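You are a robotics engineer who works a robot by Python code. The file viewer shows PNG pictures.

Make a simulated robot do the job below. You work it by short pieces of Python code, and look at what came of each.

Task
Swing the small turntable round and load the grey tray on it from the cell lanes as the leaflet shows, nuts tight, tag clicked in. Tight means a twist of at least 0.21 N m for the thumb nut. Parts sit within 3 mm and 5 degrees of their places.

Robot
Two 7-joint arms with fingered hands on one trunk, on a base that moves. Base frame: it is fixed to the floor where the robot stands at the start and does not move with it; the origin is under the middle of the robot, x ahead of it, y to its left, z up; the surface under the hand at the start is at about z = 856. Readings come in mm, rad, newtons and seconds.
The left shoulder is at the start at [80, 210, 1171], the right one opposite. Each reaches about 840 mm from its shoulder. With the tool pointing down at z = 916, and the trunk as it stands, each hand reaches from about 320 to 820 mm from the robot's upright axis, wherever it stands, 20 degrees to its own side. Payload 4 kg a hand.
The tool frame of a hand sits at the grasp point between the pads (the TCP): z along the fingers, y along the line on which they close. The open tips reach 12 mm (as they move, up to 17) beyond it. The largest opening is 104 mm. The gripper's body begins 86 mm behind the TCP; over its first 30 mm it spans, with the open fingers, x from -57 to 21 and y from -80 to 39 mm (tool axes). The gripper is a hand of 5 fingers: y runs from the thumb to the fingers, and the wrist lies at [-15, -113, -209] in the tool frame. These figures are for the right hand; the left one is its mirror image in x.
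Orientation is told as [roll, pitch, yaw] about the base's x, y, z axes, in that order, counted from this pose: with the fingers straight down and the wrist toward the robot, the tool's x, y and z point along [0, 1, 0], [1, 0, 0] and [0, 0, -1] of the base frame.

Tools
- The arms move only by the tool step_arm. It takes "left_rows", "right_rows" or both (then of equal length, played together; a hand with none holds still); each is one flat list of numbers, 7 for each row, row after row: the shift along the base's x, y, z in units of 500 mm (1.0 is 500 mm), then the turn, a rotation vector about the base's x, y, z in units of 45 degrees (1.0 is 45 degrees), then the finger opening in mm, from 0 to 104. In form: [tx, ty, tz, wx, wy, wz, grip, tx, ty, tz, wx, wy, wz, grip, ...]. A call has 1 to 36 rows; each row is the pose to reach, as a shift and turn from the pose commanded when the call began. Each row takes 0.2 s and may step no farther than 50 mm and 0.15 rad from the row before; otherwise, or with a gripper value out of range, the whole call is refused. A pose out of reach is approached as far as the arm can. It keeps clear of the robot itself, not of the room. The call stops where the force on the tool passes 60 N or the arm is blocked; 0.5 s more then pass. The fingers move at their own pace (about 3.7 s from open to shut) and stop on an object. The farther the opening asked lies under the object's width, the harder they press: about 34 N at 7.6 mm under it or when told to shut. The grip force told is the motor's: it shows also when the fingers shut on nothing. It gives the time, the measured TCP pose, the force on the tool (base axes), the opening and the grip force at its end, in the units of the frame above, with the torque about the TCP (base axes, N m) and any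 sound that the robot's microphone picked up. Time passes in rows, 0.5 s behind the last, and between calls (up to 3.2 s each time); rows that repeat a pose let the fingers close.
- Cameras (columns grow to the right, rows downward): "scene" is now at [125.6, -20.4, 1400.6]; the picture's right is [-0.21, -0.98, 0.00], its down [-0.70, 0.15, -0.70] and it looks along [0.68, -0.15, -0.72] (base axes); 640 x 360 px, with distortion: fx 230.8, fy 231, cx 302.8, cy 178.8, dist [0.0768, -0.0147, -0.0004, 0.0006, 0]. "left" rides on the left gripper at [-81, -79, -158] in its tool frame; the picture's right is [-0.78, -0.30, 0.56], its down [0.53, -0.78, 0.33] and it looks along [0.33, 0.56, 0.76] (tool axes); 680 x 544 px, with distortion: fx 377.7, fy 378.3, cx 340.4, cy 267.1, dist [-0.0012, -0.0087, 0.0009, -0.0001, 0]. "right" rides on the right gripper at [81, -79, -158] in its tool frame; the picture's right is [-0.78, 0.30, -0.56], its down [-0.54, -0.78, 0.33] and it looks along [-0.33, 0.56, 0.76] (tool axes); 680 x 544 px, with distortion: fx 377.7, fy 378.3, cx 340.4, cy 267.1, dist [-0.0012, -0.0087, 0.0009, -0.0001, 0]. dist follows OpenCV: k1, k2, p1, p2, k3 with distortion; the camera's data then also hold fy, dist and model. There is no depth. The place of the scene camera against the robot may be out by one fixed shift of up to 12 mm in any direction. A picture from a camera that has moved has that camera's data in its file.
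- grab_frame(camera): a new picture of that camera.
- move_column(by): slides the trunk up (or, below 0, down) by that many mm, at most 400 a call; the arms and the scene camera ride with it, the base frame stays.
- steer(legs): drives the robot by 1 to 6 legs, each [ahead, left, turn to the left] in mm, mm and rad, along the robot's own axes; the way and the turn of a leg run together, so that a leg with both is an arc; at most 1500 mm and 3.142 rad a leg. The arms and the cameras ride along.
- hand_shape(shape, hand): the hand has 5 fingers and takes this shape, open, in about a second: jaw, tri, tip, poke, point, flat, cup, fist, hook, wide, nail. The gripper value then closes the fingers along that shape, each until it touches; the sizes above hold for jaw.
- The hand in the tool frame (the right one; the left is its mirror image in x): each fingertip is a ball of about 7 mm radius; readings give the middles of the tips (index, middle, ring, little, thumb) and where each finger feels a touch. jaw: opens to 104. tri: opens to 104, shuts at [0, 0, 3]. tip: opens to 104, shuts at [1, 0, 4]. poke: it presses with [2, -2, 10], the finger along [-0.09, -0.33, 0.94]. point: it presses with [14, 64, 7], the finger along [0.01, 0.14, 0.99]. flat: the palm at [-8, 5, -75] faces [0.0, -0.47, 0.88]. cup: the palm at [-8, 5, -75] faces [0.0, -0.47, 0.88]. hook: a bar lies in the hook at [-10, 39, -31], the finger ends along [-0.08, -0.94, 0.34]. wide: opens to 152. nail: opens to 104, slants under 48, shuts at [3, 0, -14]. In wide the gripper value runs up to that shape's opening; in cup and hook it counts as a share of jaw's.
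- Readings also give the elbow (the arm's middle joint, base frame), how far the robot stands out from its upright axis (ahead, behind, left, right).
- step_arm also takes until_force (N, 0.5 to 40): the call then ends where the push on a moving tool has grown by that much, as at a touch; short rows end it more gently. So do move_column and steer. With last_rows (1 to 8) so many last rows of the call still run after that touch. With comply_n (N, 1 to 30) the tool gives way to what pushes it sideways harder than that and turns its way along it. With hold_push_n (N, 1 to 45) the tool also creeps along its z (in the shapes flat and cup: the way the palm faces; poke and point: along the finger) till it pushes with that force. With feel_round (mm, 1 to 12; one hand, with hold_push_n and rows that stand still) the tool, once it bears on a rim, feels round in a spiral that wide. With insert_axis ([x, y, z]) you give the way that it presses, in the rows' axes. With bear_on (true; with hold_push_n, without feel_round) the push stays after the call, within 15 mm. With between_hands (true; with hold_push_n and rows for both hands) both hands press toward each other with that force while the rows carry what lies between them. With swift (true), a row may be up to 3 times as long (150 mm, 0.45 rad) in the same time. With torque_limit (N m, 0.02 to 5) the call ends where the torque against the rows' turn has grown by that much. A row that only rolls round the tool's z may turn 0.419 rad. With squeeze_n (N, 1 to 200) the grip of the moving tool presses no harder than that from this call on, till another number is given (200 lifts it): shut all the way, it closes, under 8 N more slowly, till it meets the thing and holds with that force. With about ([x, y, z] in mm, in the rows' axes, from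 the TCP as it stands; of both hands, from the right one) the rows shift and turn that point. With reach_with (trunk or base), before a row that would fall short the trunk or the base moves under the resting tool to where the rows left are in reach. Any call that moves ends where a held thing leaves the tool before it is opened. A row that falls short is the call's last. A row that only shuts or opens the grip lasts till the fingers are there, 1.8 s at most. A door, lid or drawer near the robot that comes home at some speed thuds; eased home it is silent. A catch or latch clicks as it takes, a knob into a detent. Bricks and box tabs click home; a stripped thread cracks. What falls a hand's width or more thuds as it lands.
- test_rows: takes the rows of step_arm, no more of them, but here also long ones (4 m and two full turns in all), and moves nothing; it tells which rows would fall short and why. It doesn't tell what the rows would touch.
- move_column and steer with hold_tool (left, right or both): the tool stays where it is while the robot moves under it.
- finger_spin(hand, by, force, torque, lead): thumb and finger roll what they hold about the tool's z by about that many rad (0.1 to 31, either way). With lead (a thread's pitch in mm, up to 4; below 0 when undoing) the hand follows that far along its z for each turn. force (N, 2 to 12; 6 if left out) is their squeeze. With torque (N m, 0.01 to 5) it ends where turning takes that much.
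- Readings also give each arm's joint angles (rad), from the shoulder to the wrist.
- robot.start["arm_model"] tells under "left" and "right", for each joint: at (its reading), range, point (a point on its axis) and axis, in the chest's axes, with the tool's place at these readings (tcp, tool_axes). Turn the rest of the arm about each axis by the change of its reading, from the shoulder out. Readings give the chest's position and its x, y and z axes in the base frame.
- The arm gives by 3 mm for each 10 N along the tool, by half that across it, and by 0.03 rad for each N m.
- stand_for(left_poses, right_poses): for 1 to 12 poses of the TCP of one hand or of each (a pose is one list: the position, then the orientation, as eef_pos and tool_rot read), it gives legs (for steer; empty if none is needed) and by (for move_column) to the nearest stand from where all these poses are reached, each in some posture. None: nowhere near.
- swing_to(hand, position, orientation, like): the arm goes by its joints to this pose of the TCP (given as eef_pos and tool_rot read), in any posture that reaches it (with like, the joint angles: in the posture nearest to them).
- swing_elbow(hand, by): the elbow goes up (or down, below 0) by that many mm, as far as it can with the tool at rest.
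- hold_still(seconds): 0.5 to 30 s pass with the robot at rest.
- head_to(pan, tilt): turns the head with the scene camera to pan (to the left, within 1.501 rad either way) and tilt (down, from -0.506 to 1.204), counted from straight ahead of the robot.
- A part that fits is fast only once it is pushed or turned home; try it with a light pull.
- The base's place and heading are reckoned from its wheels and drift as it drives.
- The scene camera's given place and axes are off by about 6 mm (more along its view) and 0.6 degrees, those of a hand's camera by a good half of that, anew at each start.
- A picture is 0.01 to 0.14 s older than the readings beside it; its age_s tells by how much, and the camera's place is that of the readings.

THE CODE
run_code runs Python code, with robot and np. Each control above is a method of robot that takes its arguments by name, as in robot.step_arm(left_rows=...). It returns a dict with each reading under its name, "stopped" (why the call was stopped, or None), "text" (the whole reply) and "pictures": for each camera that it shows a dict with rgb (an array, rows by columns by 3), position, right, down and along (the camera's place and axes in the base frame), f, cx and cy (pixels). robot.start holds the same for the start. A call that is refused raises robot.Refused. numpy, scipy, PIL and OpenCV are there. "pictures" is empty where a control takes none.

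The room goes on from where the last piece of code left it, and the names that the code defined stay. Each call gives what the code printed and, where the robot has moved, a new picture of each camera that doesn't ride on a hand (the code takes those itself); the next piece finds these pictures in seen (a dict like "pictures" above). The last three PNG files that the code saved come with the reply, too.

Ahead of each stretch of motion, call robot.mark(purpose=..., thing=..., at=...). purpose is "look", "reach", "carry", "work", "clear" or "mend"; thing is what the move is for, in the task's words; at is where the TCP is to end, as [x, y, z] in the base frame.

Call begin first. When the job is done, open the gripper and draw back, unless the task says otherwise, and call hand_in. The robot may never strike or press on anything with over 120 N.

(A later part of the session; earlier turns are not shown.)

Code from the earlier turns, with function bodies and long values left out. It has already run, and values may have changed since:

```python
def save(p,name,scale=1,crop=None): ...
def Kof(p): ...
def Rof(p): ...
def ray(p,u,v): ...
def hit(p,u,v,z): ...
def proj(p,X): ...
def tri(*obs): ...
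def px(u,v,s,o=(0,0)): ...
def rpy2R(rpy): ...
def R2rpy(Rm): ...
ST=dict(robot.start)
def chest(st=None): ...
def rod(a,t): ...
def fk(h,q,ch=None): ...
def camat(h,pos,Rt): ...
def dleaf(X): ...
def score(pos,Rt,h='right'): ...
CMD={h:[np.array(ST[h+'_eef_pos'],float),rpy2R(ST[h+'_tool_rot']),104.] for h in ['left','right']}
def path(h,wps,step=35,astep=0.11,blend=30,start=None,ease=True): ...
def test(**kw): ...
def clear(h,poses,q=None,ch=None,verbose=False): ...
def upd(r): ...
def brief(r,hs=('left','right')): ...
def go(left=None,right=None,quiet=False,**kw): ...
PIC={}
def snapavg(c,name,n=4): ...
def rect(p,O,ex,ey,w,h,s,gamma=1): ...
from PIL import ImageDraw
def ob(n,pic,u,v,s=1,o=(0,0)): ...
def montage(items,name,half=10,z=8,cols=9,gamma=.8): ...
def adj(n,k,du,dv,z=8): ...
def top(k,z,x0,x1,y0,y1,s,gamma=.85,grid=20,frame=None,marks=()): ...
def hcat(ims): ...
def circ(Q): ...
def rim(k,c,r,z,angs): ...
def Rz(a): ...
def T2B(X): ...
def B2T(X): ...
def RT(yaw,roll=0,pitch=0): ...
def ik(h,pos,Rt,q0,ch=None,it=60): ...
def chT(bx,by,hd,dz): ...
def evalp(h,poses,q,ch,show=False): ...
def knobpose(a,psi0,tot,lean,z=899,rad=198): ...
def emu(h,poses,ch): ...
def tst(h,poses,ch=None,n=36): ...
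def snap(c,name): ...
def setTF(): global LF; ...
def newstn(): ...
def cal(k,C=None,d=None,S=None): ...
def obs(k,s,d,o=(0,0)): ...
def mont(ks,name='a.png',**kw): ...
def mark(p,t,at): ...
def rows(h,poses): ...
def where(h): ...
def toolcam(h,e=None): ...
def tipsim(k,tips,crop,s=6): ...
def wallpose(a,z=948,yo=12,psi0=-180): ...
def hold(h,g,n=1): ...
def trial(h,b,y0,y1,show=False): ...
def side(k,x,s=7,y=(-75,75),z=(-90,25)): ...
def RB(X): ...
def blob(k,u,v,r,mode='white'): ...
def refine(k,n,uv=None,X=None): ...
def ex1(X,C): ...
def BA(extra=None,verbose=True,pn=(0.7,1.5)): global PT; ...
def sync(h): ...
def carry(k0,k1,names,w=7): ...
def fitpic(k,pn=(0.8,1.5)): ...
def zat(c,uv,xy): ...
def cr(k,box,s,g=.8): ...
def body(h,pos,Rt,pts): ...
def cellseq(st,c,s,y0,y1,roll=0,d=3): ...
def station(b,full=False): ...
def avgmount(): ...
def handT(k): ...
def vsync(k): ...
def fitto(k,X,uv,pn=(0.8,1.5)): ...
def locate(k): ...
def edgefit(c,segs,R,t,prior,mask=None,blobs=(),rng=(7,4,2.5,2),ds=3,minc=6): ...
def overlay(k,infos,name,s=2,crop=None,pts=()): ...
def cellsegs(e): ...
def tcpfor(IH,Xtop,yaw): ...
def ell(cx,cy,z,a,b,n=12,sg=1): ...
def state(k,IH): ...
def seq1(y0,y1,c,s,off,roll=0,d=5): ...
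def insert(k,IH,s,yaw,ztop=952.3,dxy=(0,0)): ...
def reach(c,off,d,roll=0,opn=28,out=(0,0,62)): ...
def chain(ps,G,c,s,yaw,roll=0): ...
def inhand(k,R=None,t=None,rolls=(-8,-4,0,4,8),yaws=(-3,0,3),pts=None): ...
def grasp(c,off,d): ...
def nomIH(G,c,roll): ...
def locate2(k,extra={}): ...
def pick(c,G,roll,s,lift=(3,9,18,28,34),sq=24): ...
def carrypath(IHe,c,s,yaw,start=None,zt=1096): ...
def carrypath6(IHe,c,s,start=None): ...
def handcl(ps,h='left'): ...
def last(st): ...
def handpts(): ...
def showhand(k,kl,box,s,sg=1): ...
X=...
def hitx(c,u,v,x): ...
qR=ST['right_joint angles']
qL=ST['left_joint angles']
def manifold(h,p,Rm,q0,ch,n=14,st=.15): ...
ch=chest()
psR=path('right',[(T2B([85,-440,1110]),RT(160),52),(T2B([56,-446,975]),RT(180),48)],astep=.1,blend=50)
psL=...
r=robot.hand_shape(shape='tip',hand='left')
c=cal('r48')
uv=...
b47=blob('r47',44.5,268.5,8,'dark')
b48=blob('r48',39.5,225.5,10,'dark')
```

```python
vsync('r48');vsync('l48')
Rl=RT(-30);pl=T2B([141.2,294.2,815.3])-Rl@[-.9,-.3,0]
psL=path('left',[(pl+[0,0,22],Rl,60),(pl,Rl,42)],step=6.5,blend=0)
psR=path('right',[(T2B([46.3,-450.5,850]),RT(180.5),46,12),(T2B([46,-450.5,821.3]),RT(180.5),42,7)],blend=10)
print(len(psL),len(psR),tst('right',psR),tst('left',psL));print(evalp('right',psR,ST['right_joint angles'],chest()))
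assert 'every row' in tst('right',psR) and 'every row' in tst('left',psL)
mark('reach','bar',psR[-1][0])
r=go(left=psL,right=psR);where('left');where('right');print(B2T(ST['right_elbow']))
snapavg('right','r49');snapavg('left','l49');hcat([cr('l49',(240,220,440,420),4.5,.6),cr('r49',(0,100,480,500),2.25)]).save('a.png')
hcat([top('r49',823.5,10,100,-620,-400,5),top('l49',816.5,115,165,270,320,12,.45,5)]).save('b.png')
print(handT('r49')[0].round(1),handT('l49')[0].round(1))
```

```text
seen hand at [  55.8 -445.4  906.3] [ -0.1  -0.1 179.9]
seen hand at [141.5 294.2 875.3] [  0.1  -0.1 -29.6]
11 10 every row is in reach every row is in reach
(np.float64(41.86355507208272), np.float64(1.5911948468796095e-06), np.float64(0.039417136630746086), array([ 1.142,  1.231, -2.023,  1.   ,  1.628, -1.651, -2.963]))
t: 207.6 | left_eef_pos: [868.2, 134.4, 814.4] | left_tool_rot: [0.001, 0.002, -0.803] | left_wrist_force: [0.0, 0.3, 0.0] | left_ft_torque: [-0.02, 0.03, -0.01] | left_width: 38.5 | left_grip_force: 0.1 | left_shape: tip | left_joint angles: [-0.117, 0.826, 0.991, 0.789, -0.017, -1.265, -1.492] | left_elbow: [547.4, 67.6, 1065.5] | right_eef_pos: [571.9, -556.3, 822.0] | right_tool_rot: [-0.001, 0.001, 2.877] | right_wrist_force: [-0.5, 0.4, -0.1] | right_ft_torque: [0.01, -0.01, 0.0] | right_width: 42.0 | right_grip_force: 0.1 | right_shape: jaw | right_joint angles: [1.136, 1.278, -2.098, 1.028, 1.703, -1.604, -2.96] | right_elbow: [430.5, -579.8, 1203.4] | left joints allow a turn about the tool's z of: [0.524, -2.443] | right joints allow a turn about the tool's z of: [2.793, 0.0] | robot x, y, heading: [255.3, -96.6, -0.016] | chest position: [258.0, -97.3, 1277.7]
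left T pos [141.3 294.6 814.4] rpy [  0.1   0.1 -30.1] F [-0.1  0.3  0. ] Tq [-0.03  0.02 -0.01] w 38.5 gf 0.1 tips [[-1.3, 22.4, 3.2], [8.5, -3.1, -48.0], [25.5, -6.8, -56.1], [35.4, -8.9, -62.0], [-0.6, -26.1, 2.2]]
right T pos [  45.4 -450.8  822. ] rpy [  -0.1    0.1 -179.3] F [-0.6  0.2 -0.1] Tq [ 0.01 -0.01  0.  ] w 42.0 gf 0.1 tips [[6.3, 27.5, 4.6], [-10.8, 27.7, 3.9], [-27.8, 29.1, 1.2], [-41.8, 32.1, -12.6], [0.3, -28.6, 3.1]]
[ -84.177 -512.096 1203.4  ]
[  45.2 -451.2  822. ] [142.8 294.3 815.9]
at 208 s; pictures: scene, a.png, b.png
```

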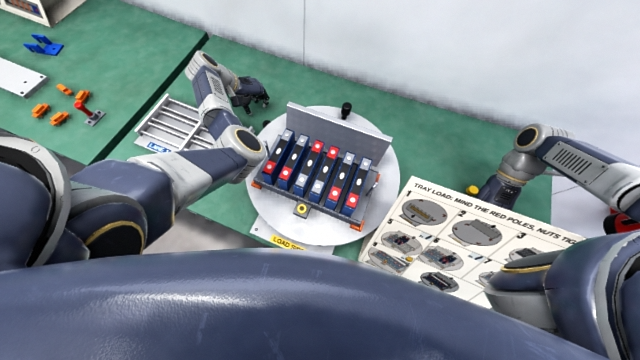

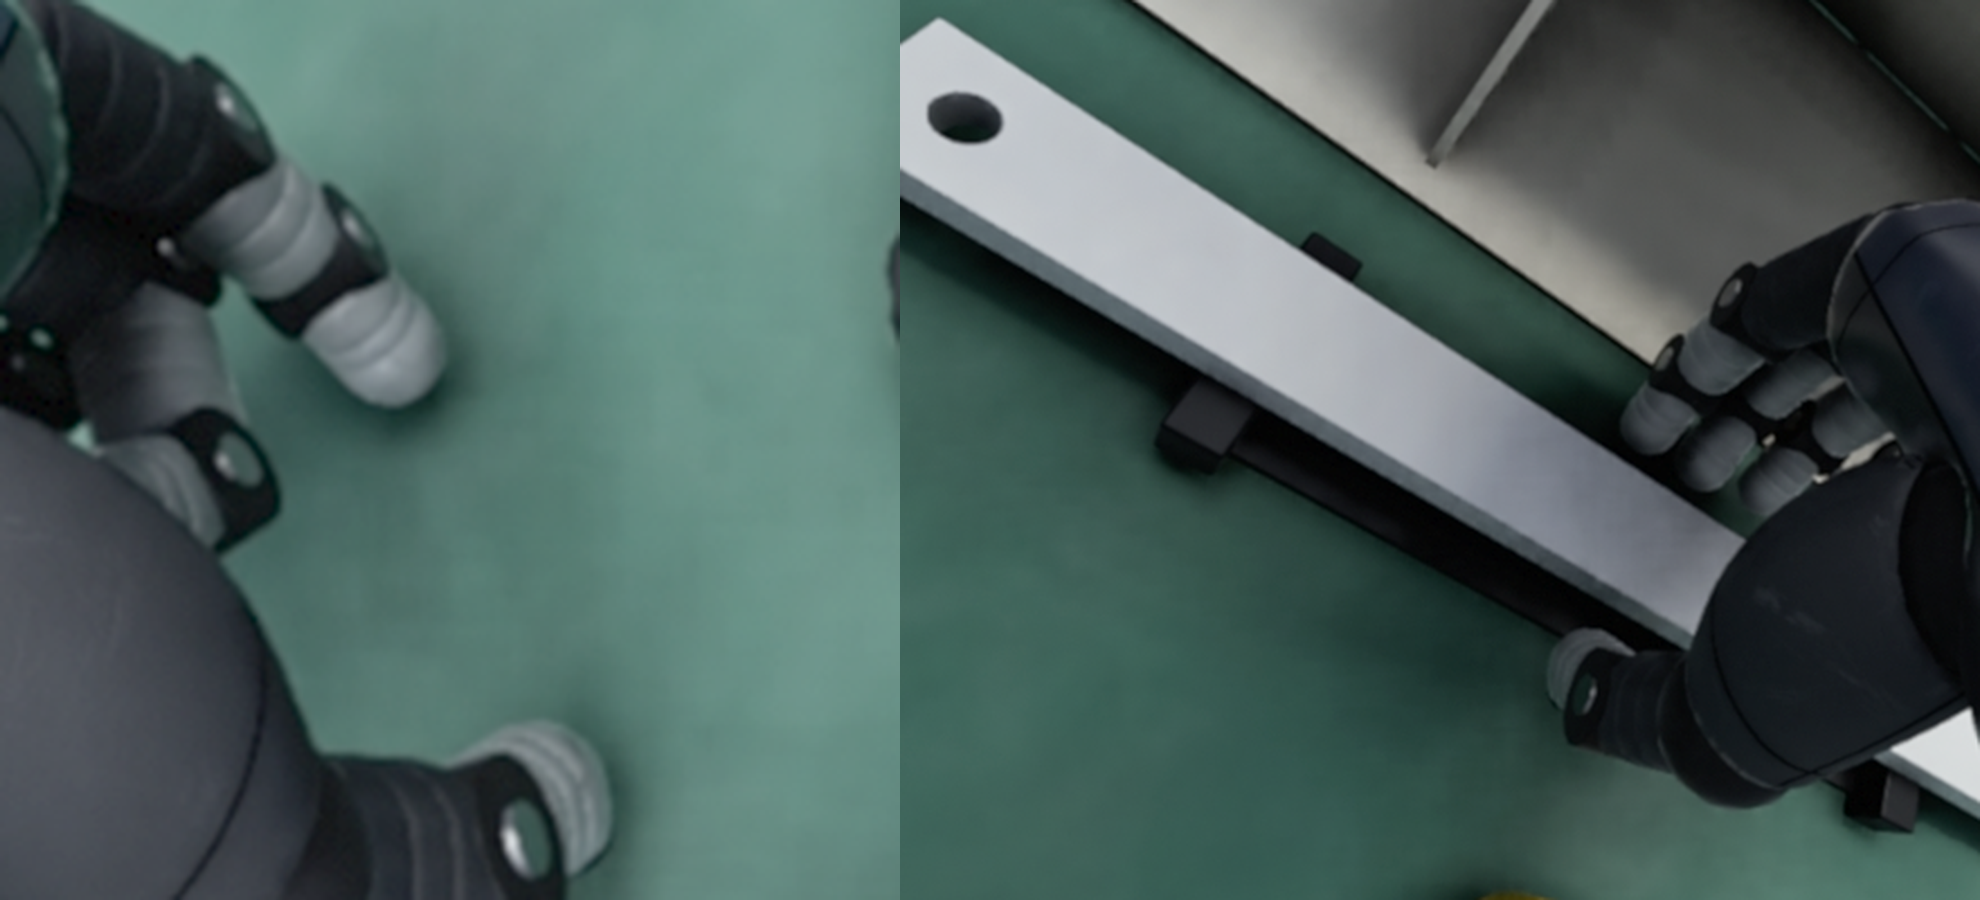

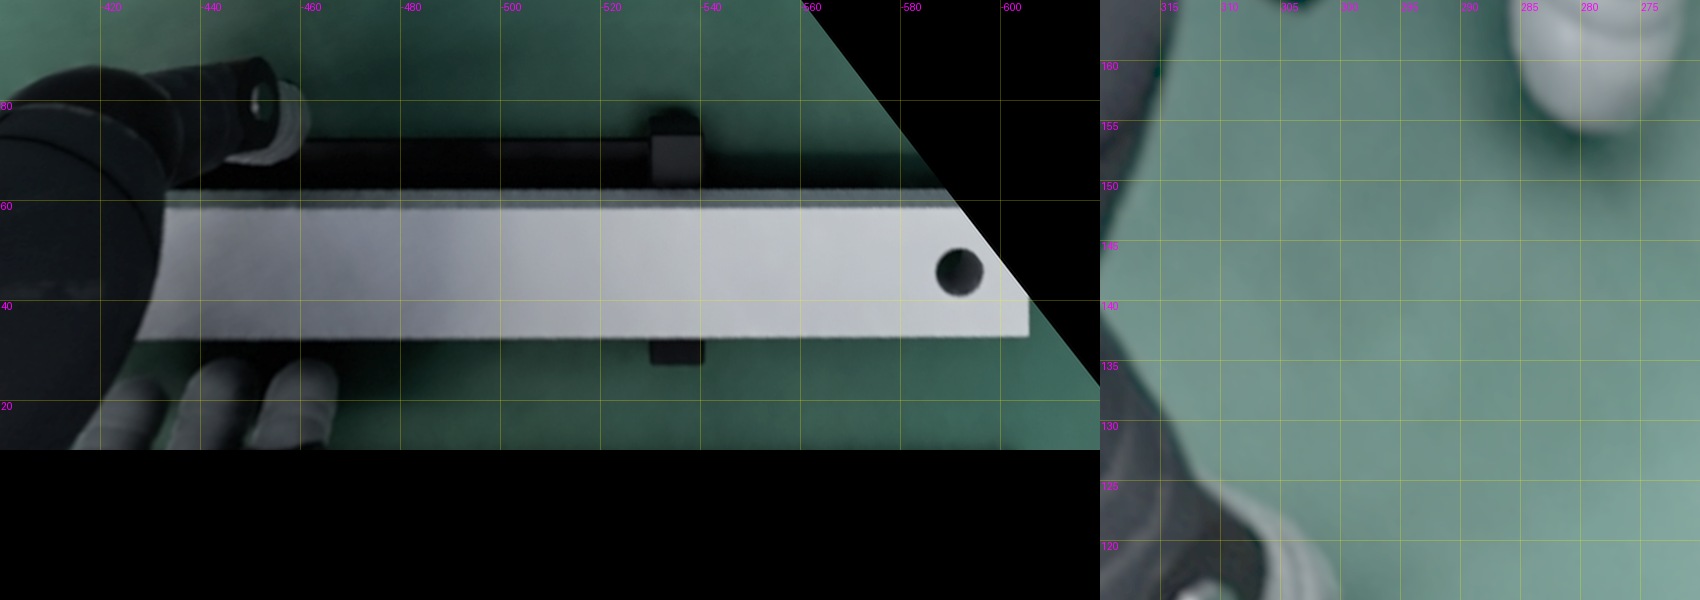

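```python
print(r['text'][-600:]);print({k:v for k,v in r.items() if 'sound' in k or 'heard' in k})
snapavg('left','l49b');cr('l49b',(0,0,680,544),2,.7).save('a.png')
snapavg('scene','s49');cr('s49',(180,50,340,170),8,.7).save('b.png')
```

```text
.8, 27.7, 3.9], [-27.8, 29.1, 1.2], [-41.8, 32.1, -12.6], [0.3, -28.6, 3.1]]
right_joint angles: [1.136, 1.278, -2.098, 1.028, 1.703, -1.604, -2.96]
right_elbow: [430.5, -579.8, 1203.4]
left joints allow a turn about the tool's z of: [0.524, -2.443]
right joints allow a turn about the tool's z of: [2.793, 0.0]
trunk travel left (down, up): [-655.0, 185.0]
robot x, y, heading: [255.3, -96.6, -0.016]
stands out: [672.0, 270.0, 389.0, 539.0]
chest position: [258.0, -97.3, 1277.7]
chest axes: [[0.9999, -0.0149, -0.0028], [0.0149, 0.9999, 0.0009], [0.0028, -0.001, 1.0]]
head pan, tilt: [0.15, 1.15]
{}
at 208 s; pictures: a.png, b.png
```

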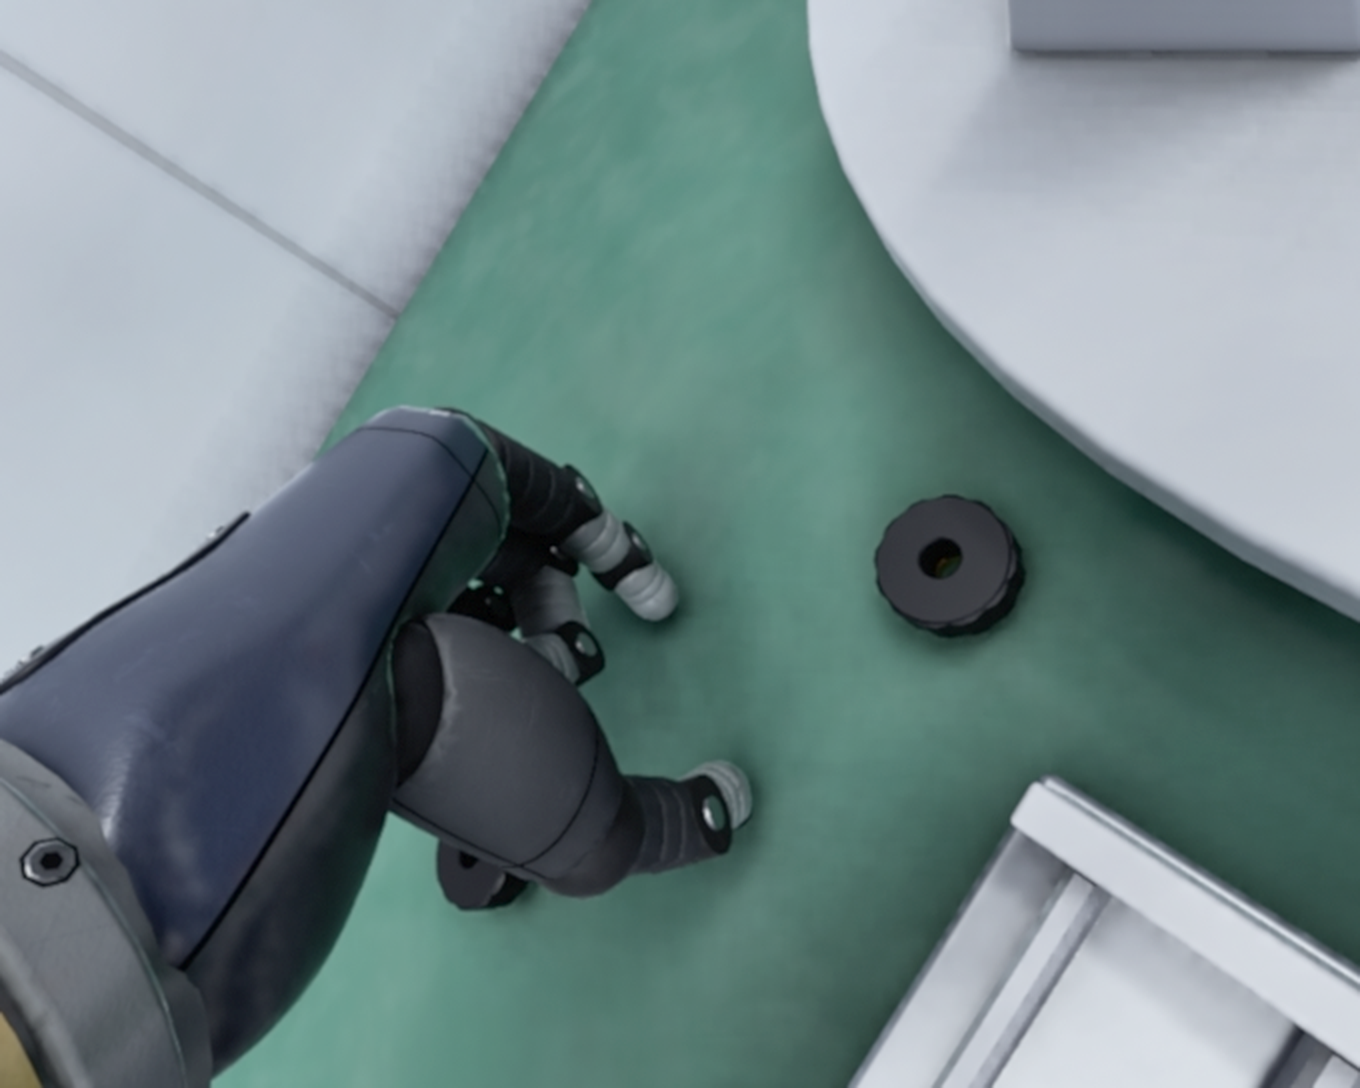

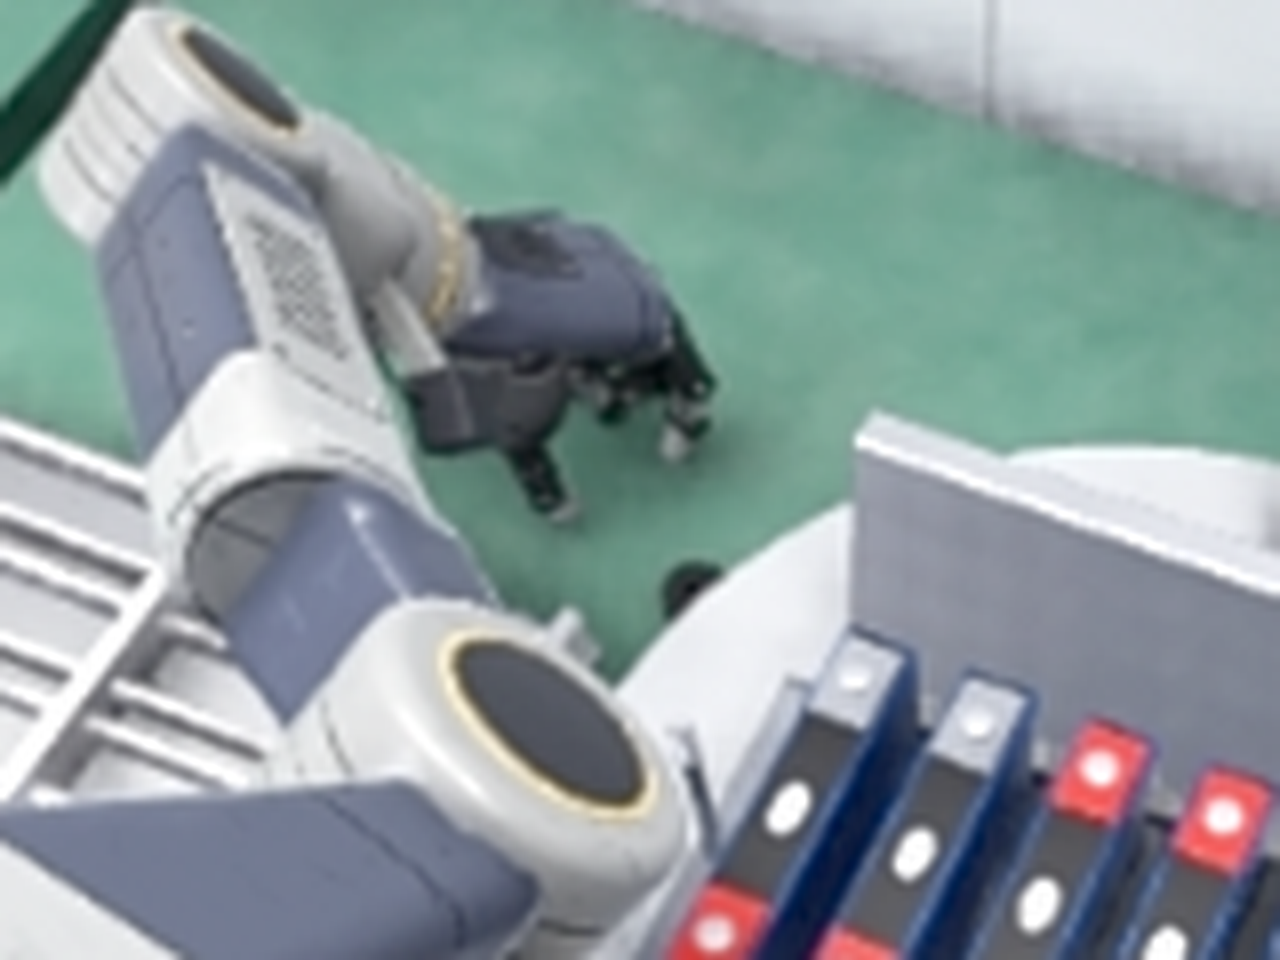

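```python
c=cal('l49b');b=blob('l49b',469.5,278.5,10,'dark');N2=hit(c,*b,816.5);print(b,N2,np.hypot(*N2[:2]))
print([np.hypot(*hit(c,*px(u,v,2),857)[:2]).round(1) for u,v in ((850,180),(1030,410),(1300,592))])
print('lane corner',hit(c,*px(1045,778,2),812),hit(c,*px(1045,778,2),830))
hcat([top('l49b',816.5,N2[0]-25,N2[0]+25,N2[1]-25,N2[1]+25,16,.45,5,marks=[(*N2[:2],14.6)]),cr('l49b',(425,235,525,335),8,.35)]).save('a.png')
tc=toolcam('left');print(proj(tc,np.array(ST['left_fingertips'])[[0,4]])*2)
im=cr('l49b',(270,250,400,440),6,.7);dr=ImageDraw.Draw(im)
for P in np.array(ST['left_fingertips'])[[0,4]]:
    u,v=(proj(tc,P)[0]-[270,250]+.5)*6;rr=7*378/((P-tc['position'])@tc['along'])*6;dr.ellipse([u-rr,v-rr,u+rr,v+rr],outline=(255,0,255))
im.save('b.png')
```

```text
(np.float64(469.6982917198999), np.float64(278.7643348711498)) [ 98.006 235.152 816.5  ] 254.75784188964766
[np.float64(226.1), np.float64(227.6), np.float64(228.0)]
lane corner [ 59.298 263.586 812.   ] [ 56.013 263.044 830.   ]
[[657.394 609.424]
 [709.007 777.034]]
at 208 s; pictures: a.png, b.png
```

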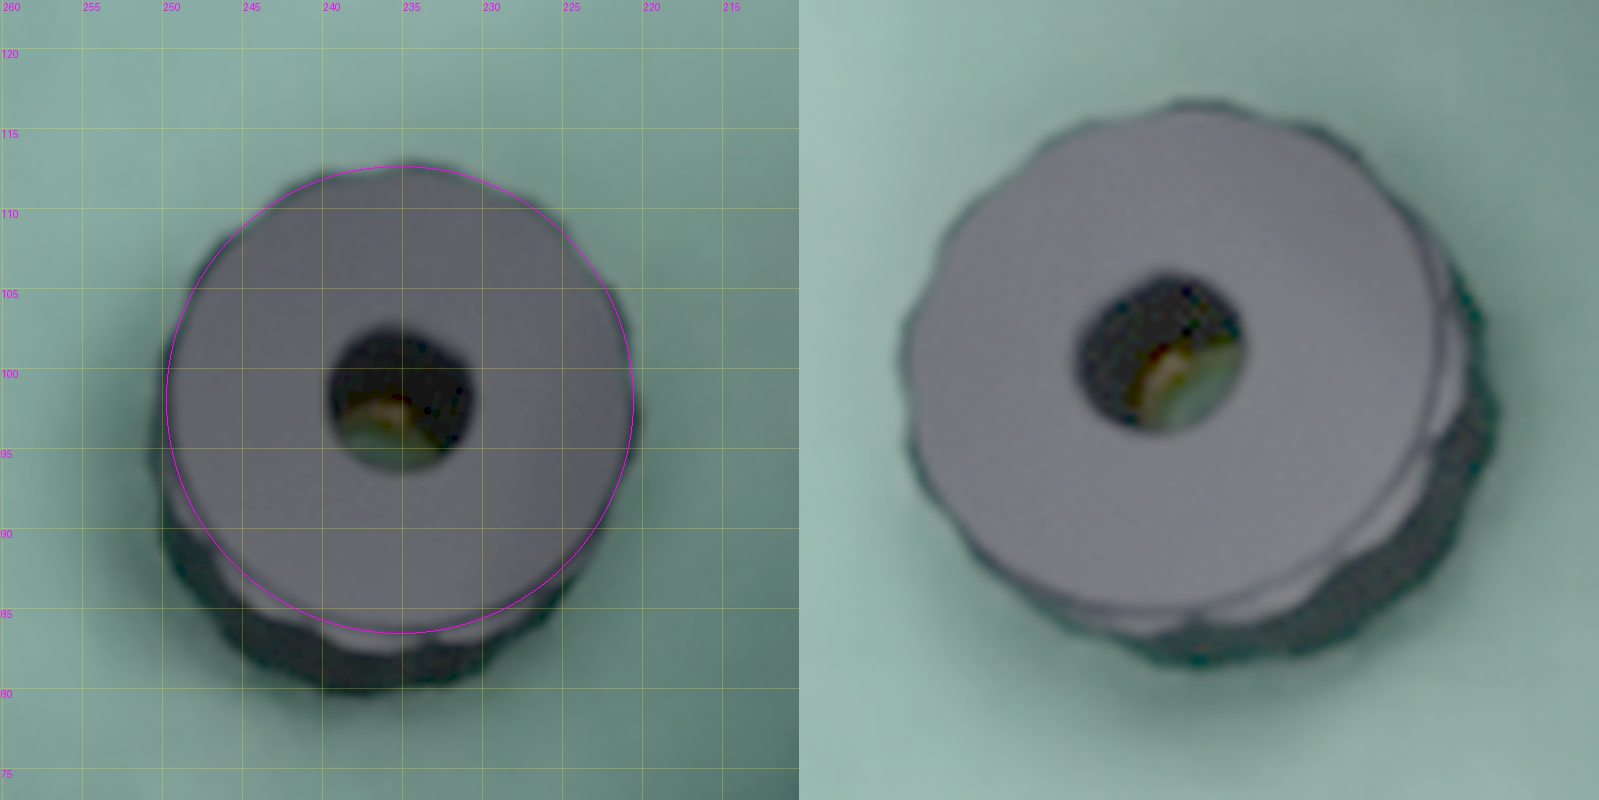

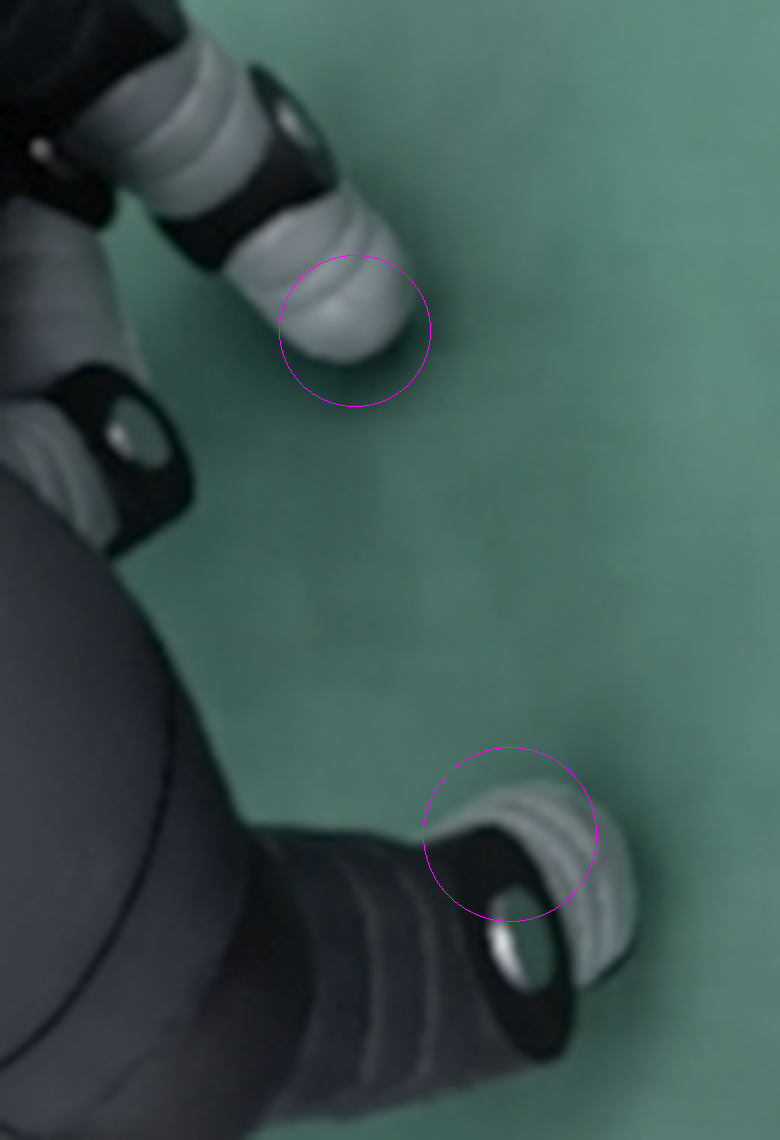

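```python
print(hit(cal('l49b'),*px(466,857,2),816.5),PT['nut1'])
Rl=RT(-30);pl=T2B([169.3,367.8,838])-Rl@[-.9,-1.5,0]
p0=CMD['left'][0]
psL=path('left',[(p0+[6,18,22],Rl,52),(pl,Rl,58)],step=13,blend=20)
p,Rm,_=CMD['right'];psR=[(p,Rm,g) for g in (36,30,24,16,8,0)]
print(len(psL),tst('left',psL))
mark('mend','thumb nut',pl)
r=go(left=psL,right=psR,squeeze_n=24);where('left');where('right')
snapavg('right','r50');snapavg('left','l50');hcat([cr('l50',(240,220,440,420),4.5,.6),cr('r50',(0,100,480,500),2.25)]).save('a.png')
hcat([top('r50',823.5,10,100,-620,-400,5),top('l50',816.5,145,195,342,392,12,.45,5)]).save('b.png')
print(handT('r50')[0].round(1),handT('l50')[0].round(1))
```

```text
[171.469 370.591 816.5  ] [168.634 367.505 816.392]
8 every row is in reach
t: 210.4 | left_eef_pos: [918.1, 194.6, 836.6] | left_tool_rot: [-0.006, -0.004, -0.804] | left_wrist_force: [0.3, 0.0, -0.5] | left_ft_torque: [-0.01, -0.06, -0.01] | left_width: 57.8 | left_grip_force: 0.0 | left_shape: tip | left_joint angles: [0.222, 1.066, 0.895, 0.298, -0.112, -1.141, -1.51] | left_elbow: [589.5, 150.6, 1122.4] | right_eef_pos: [571.9, -556.1, 822.1] | right_tool_rot: [0.001, 0.001, 2.877] | right_wrist_force: [-0.4, 0.7, 0.8] | right_ft_torque: [-0.03, 0.01, 0.01] | right_width: 20.0 | right_grip_force: 24.1 | right_shape: jaw | right_touch: [[6.2, 14.5, 3.3], [-10.4, 10.9, 4.6], [-27.0, 9.2, -0.3], -, [0.6, -12.9, 3.0]] | right_joint angles: [1.136, 1.278, -2.1, 1.028, 1.703, -1.604, -2.958] | right_elbow: [430.5, -579.8, 1203.4] | left joints allow a turn about the tool's z of: [0.0, -2.269] | right joints allow a turn about the tool's z of: [2.793, 0.0] | robot x, y, heading: [255.3, -96.6, -0.016] | chest position: [258.2, -97.1, 1277.7]
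left T pos [172.8 366.2 836.6] rpy [ -0.3  -0.2 -30.2] F [ 0.3  0.1 -0.5] Tq [ 0.01 -0.06 -0.01] w 57.8 gf 0.0 tips [[0.3, 35.5, 4.1], [9.6, -2.9, -46.9], [25.5, -7.3, -54.7], [36.8, -6.9, -62.5], [0.4, -36.6, 2.4]]
right T pos [  45.3 -450.6  822.1] rpy [   0.1    0.1 -179.3] F [-0.6  0.6  0.8] Tq [-0.03  0.    0.01] w 20.0 gf 24.1 tips [[6.1, 18.0, 3.3], [-11.2, 16.0, 3.1], [-27.4, 14.7, 0.5], [-43.0, 13.9, -12.0], [2.3, -18.5, 2.7]]
[  45.2 -451.1  822.1] [172.7 366.9 836.4]
at 210 s; pictures: scene, a.png, b.png
```

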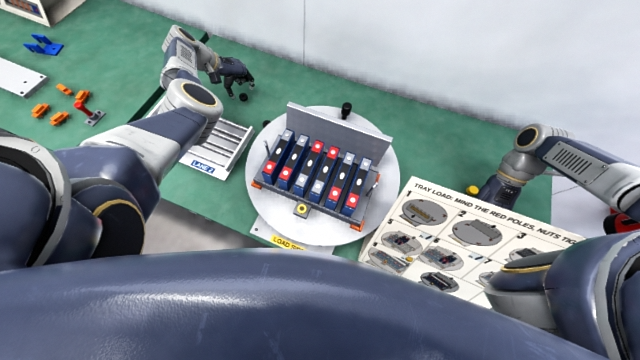

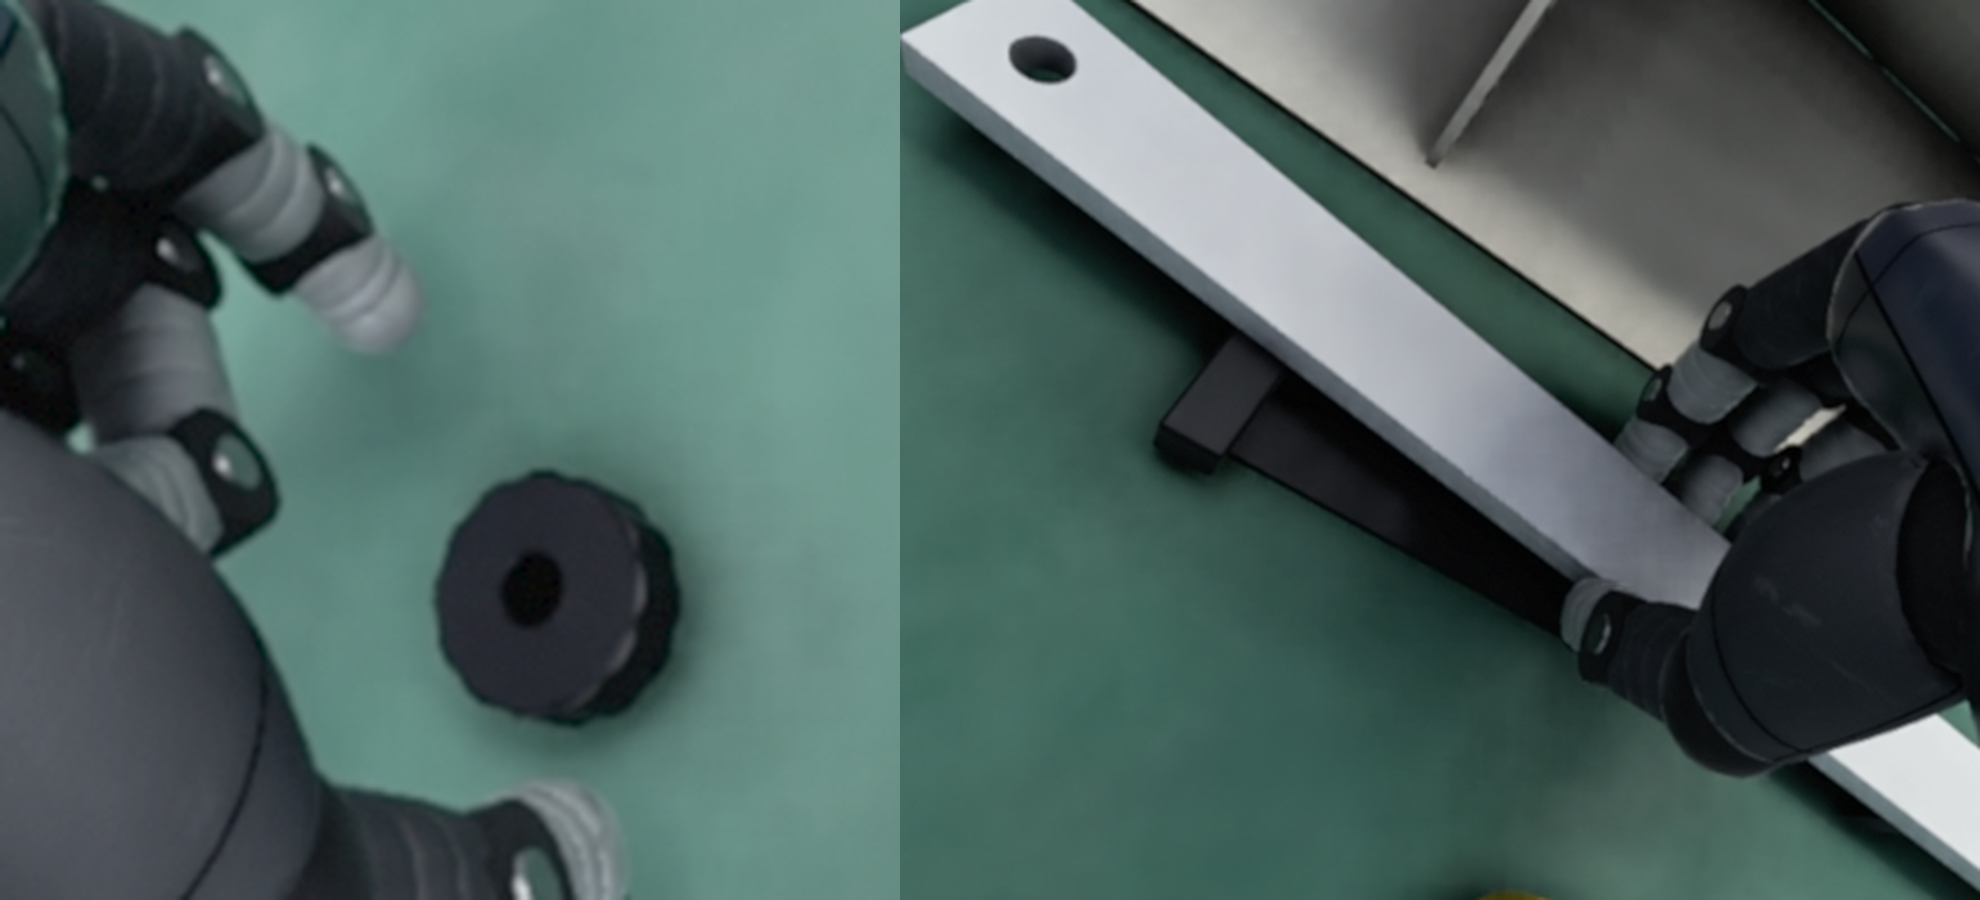

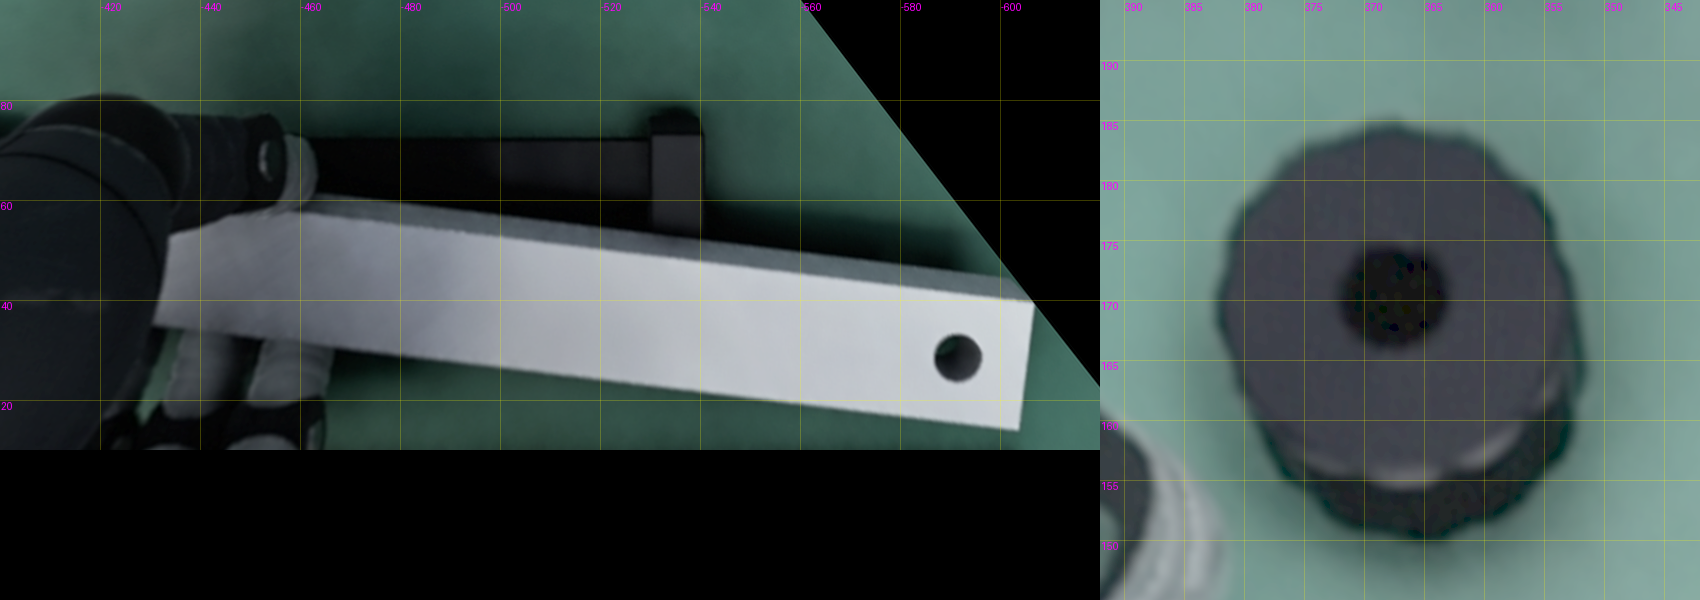

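```python
vsync('l50')
Rl=RT(-15);pl=T2B([170.2,367.6,815.0])-Rl@[-.6,-1.0,0]
psL=path('left',[(pl,Rl,55)],step=6,astep=.07)
print(len(psL),tst('left',psL))
assert 'every row' in tst('left',psL)
mark('reach','thumb nut',pl)
r=go(left=psL,quiet=True);where('left');where('right')
snapavg('right','r51');snapavg('left','l51');hcat([cr('l51',(240,220,440,420),4.5,.6),cr('r51',(0,50,480,450),2.25)]).save('a.png')
hcat([top('r51',823.5,0,100,-620,-400,5),top('l51',816.5,135,205,332,402,10,.45,5)]).save('b.png')
print(handT('r51')[0].round(1),handT('l51')[0].round(1))
c=cal('l51');uv=proj(c,[170.2,367.6,816.5])[0];b=blob('l51',*uv,9,'dark');X=hit(c,*b,816.5);p,Rm=handT('l51');print(X,(X-p)@Rm)
```

```text
seen hand at [172.7 366.9 836.4] [ -0.2  -0.3 -30.2]
5 every row is in reach
left T pos [168.9 367.  815.4] rpy [  0.    0.2 -15.2] F [-0.8  0.6 -0.9] Tq [0.01 0.   0.02] w 53.4 gf 0.0 tips [[-0.3, 33.8, 4.4], [8.6, -3.9, -46.5], [25.5, -7.3, -54.7], [36.0, -8.3, -61.8], [-0.9, -36.3, 3.3]]
right T pos [  45.5 -450.7  822.1] rpy [  -0.1    0.1 -179.3] F [0.2 0.2 0.7] Tq [ 0.04  0.04 -0.01] w 19.9 gf 23.5 tips [[6.1, 18.0, 3.3], [-11.2, 16.0, 3.1], [-27.8, 15.6, 0.3], [-43.0, 13.9, -12.0], [0.4, -18.2, 2.9]]
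[  45.2 -451.2  822.1] [169.3 367.  815.4]
Traceback (most recent call last):
  File "code109", line 11, in <module>
    c=cal('l51');uv=proj(c,[170.2,367.6,816.5])[0];b=blob('l51',*uv,9,'dark');X=hit(c,*b,816.5);p,Rm=handT('l51');print(X,(X-p)@Rm)
                                                                                ~~~^^^^^^^^^^^^
TypeError: Value after * must be an iterable, not NoneType
at 212 s; pictures: scene, a.png, b.png
```

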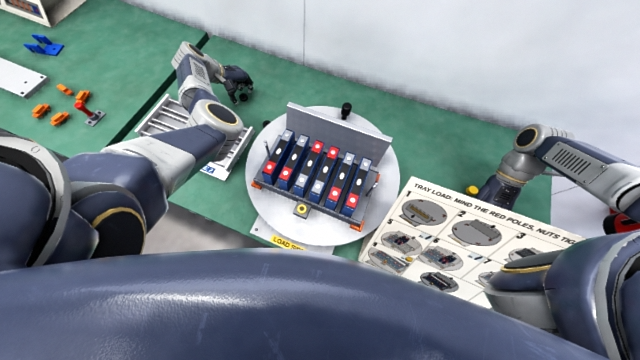

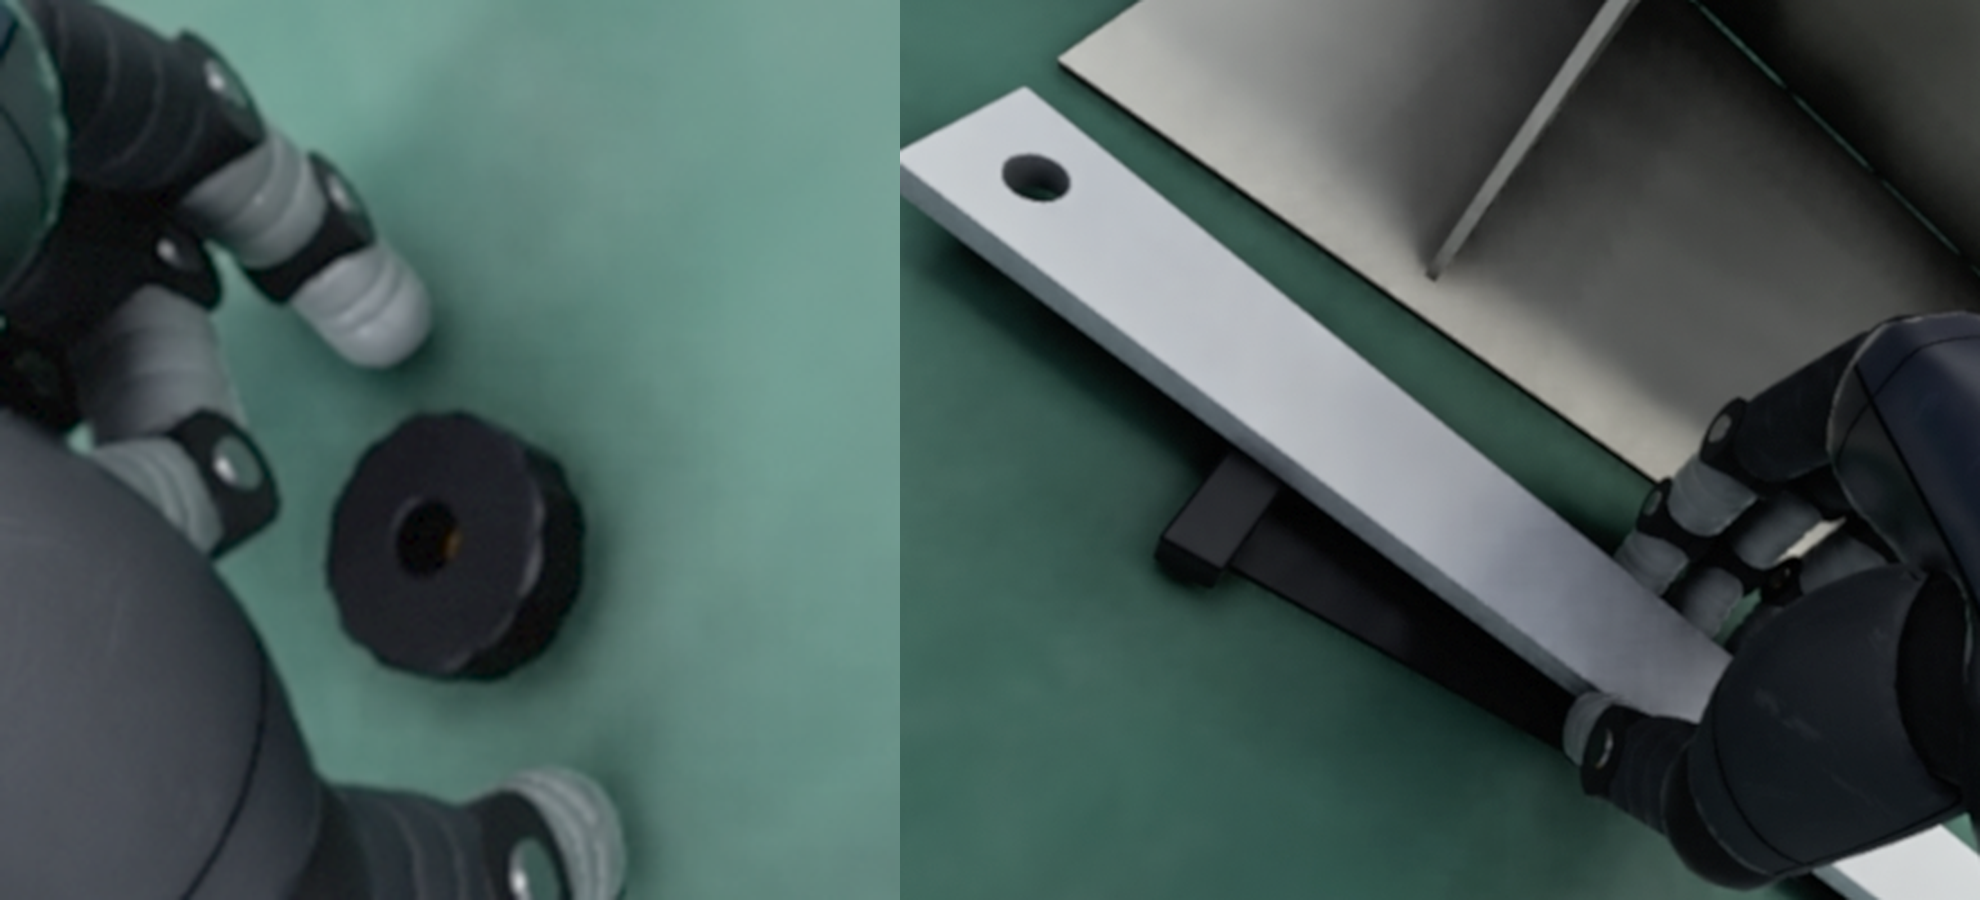

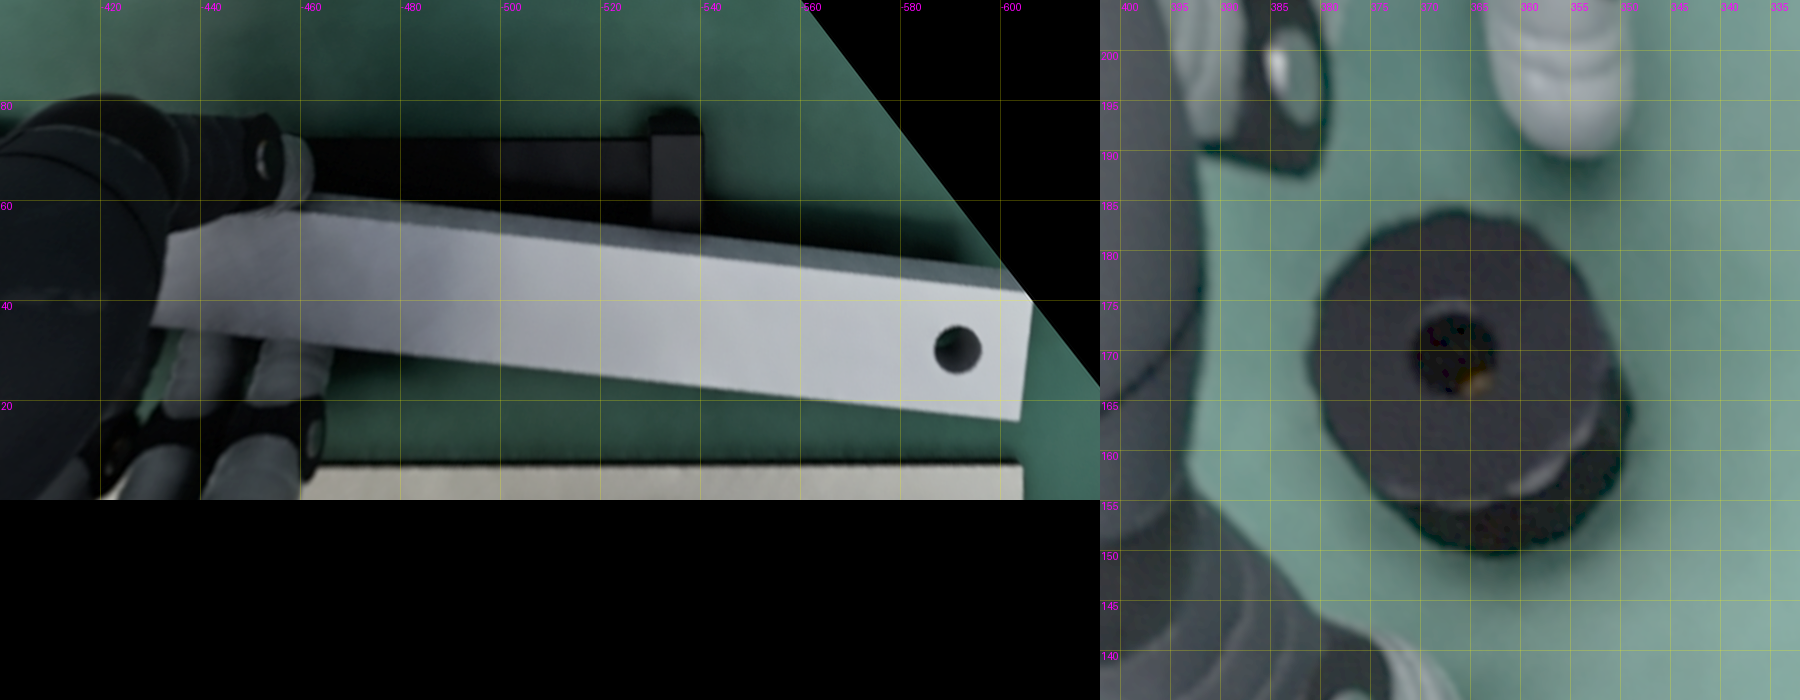

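```python
r=go(left=hold('left',0,2),squeeze_n=6);where('left');where('right')
snapavg('right','r52');snapavg('left','l52');hcat([cr('l52',(240,220,440,420),4.5,.6),cr('r52',(0,50,480,450),2.25)]).save('a.png')
hcat([top('r52',823.5,0,100,-620,-400,5),top('l52',816.5,135,205,332,402,10,.45,5)]).save('b.png')
print(handT('r52')[0].round(1),handT('l52')[0].round(1))
```

```text
t: 214.2 | left_eef_pos: [914.6, 196.4, 815.5] | left_tool_rot: [0.0, 0.004, -0.542] | left_wrist_force: [-0.2, 0.6, 0.5] | left_mean force: [-0.17, 0.07, 0.08] | left_ft_torque: [0.02, -0.04, 0.02] | left_width: 23.7 | left_grip_force: 5.9 | left_shape: tip | left_touch: [[-1.0, 13.1, 4.1], -, -, -, [0.9, -15.7, 3.0]] | left_joint angles: [0.091, 0.953, 0.977, 0.51, -0.129, -1.033, -1.325] | left_elbow: [575.4, 114.9, 1095.0] | left joints allow a turn about the tool's z of: [0.175, -1.92] | robot x, y, heading: [255.3, -96.6, -0.016] | chest position: [257.8, -96.5, 1279.9]
left T pos [168.9 367.  815.5] rpy [  0.    0.2 -15.2] F [-0.4  0.5  0.5] Tq [ 0.03 -0.03  0.02] w 23.7 gf 5.9 tips [[-0.2, 17.4, 3.7], [9.0, -3.3, -52.8], [24.3, -7.3, -61.7], [35.3, -8.3, -67.0], [-0.1, -21.1, 3.0]]
right T pos [  45.5 -450.7  822.1] rpy [   0.1    0.1 -179.3] F [ 0.8 -0.4  0.1] Tq [-0.03  0.   -0.04] w 19.6 gf 23.9 tips [[6.1, 18.0, 3.3], [-11.2, 16.0, 3.1], [-27.8, 15.6, 0.3], [-43.0, 13.9, -12.0], [-0.3, -17.5, 3.0]]
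[  45.2 -451.2  822.2] [169.3 367.1 815.6]
at 214 s; pictures: scene, a.png, b.png
```

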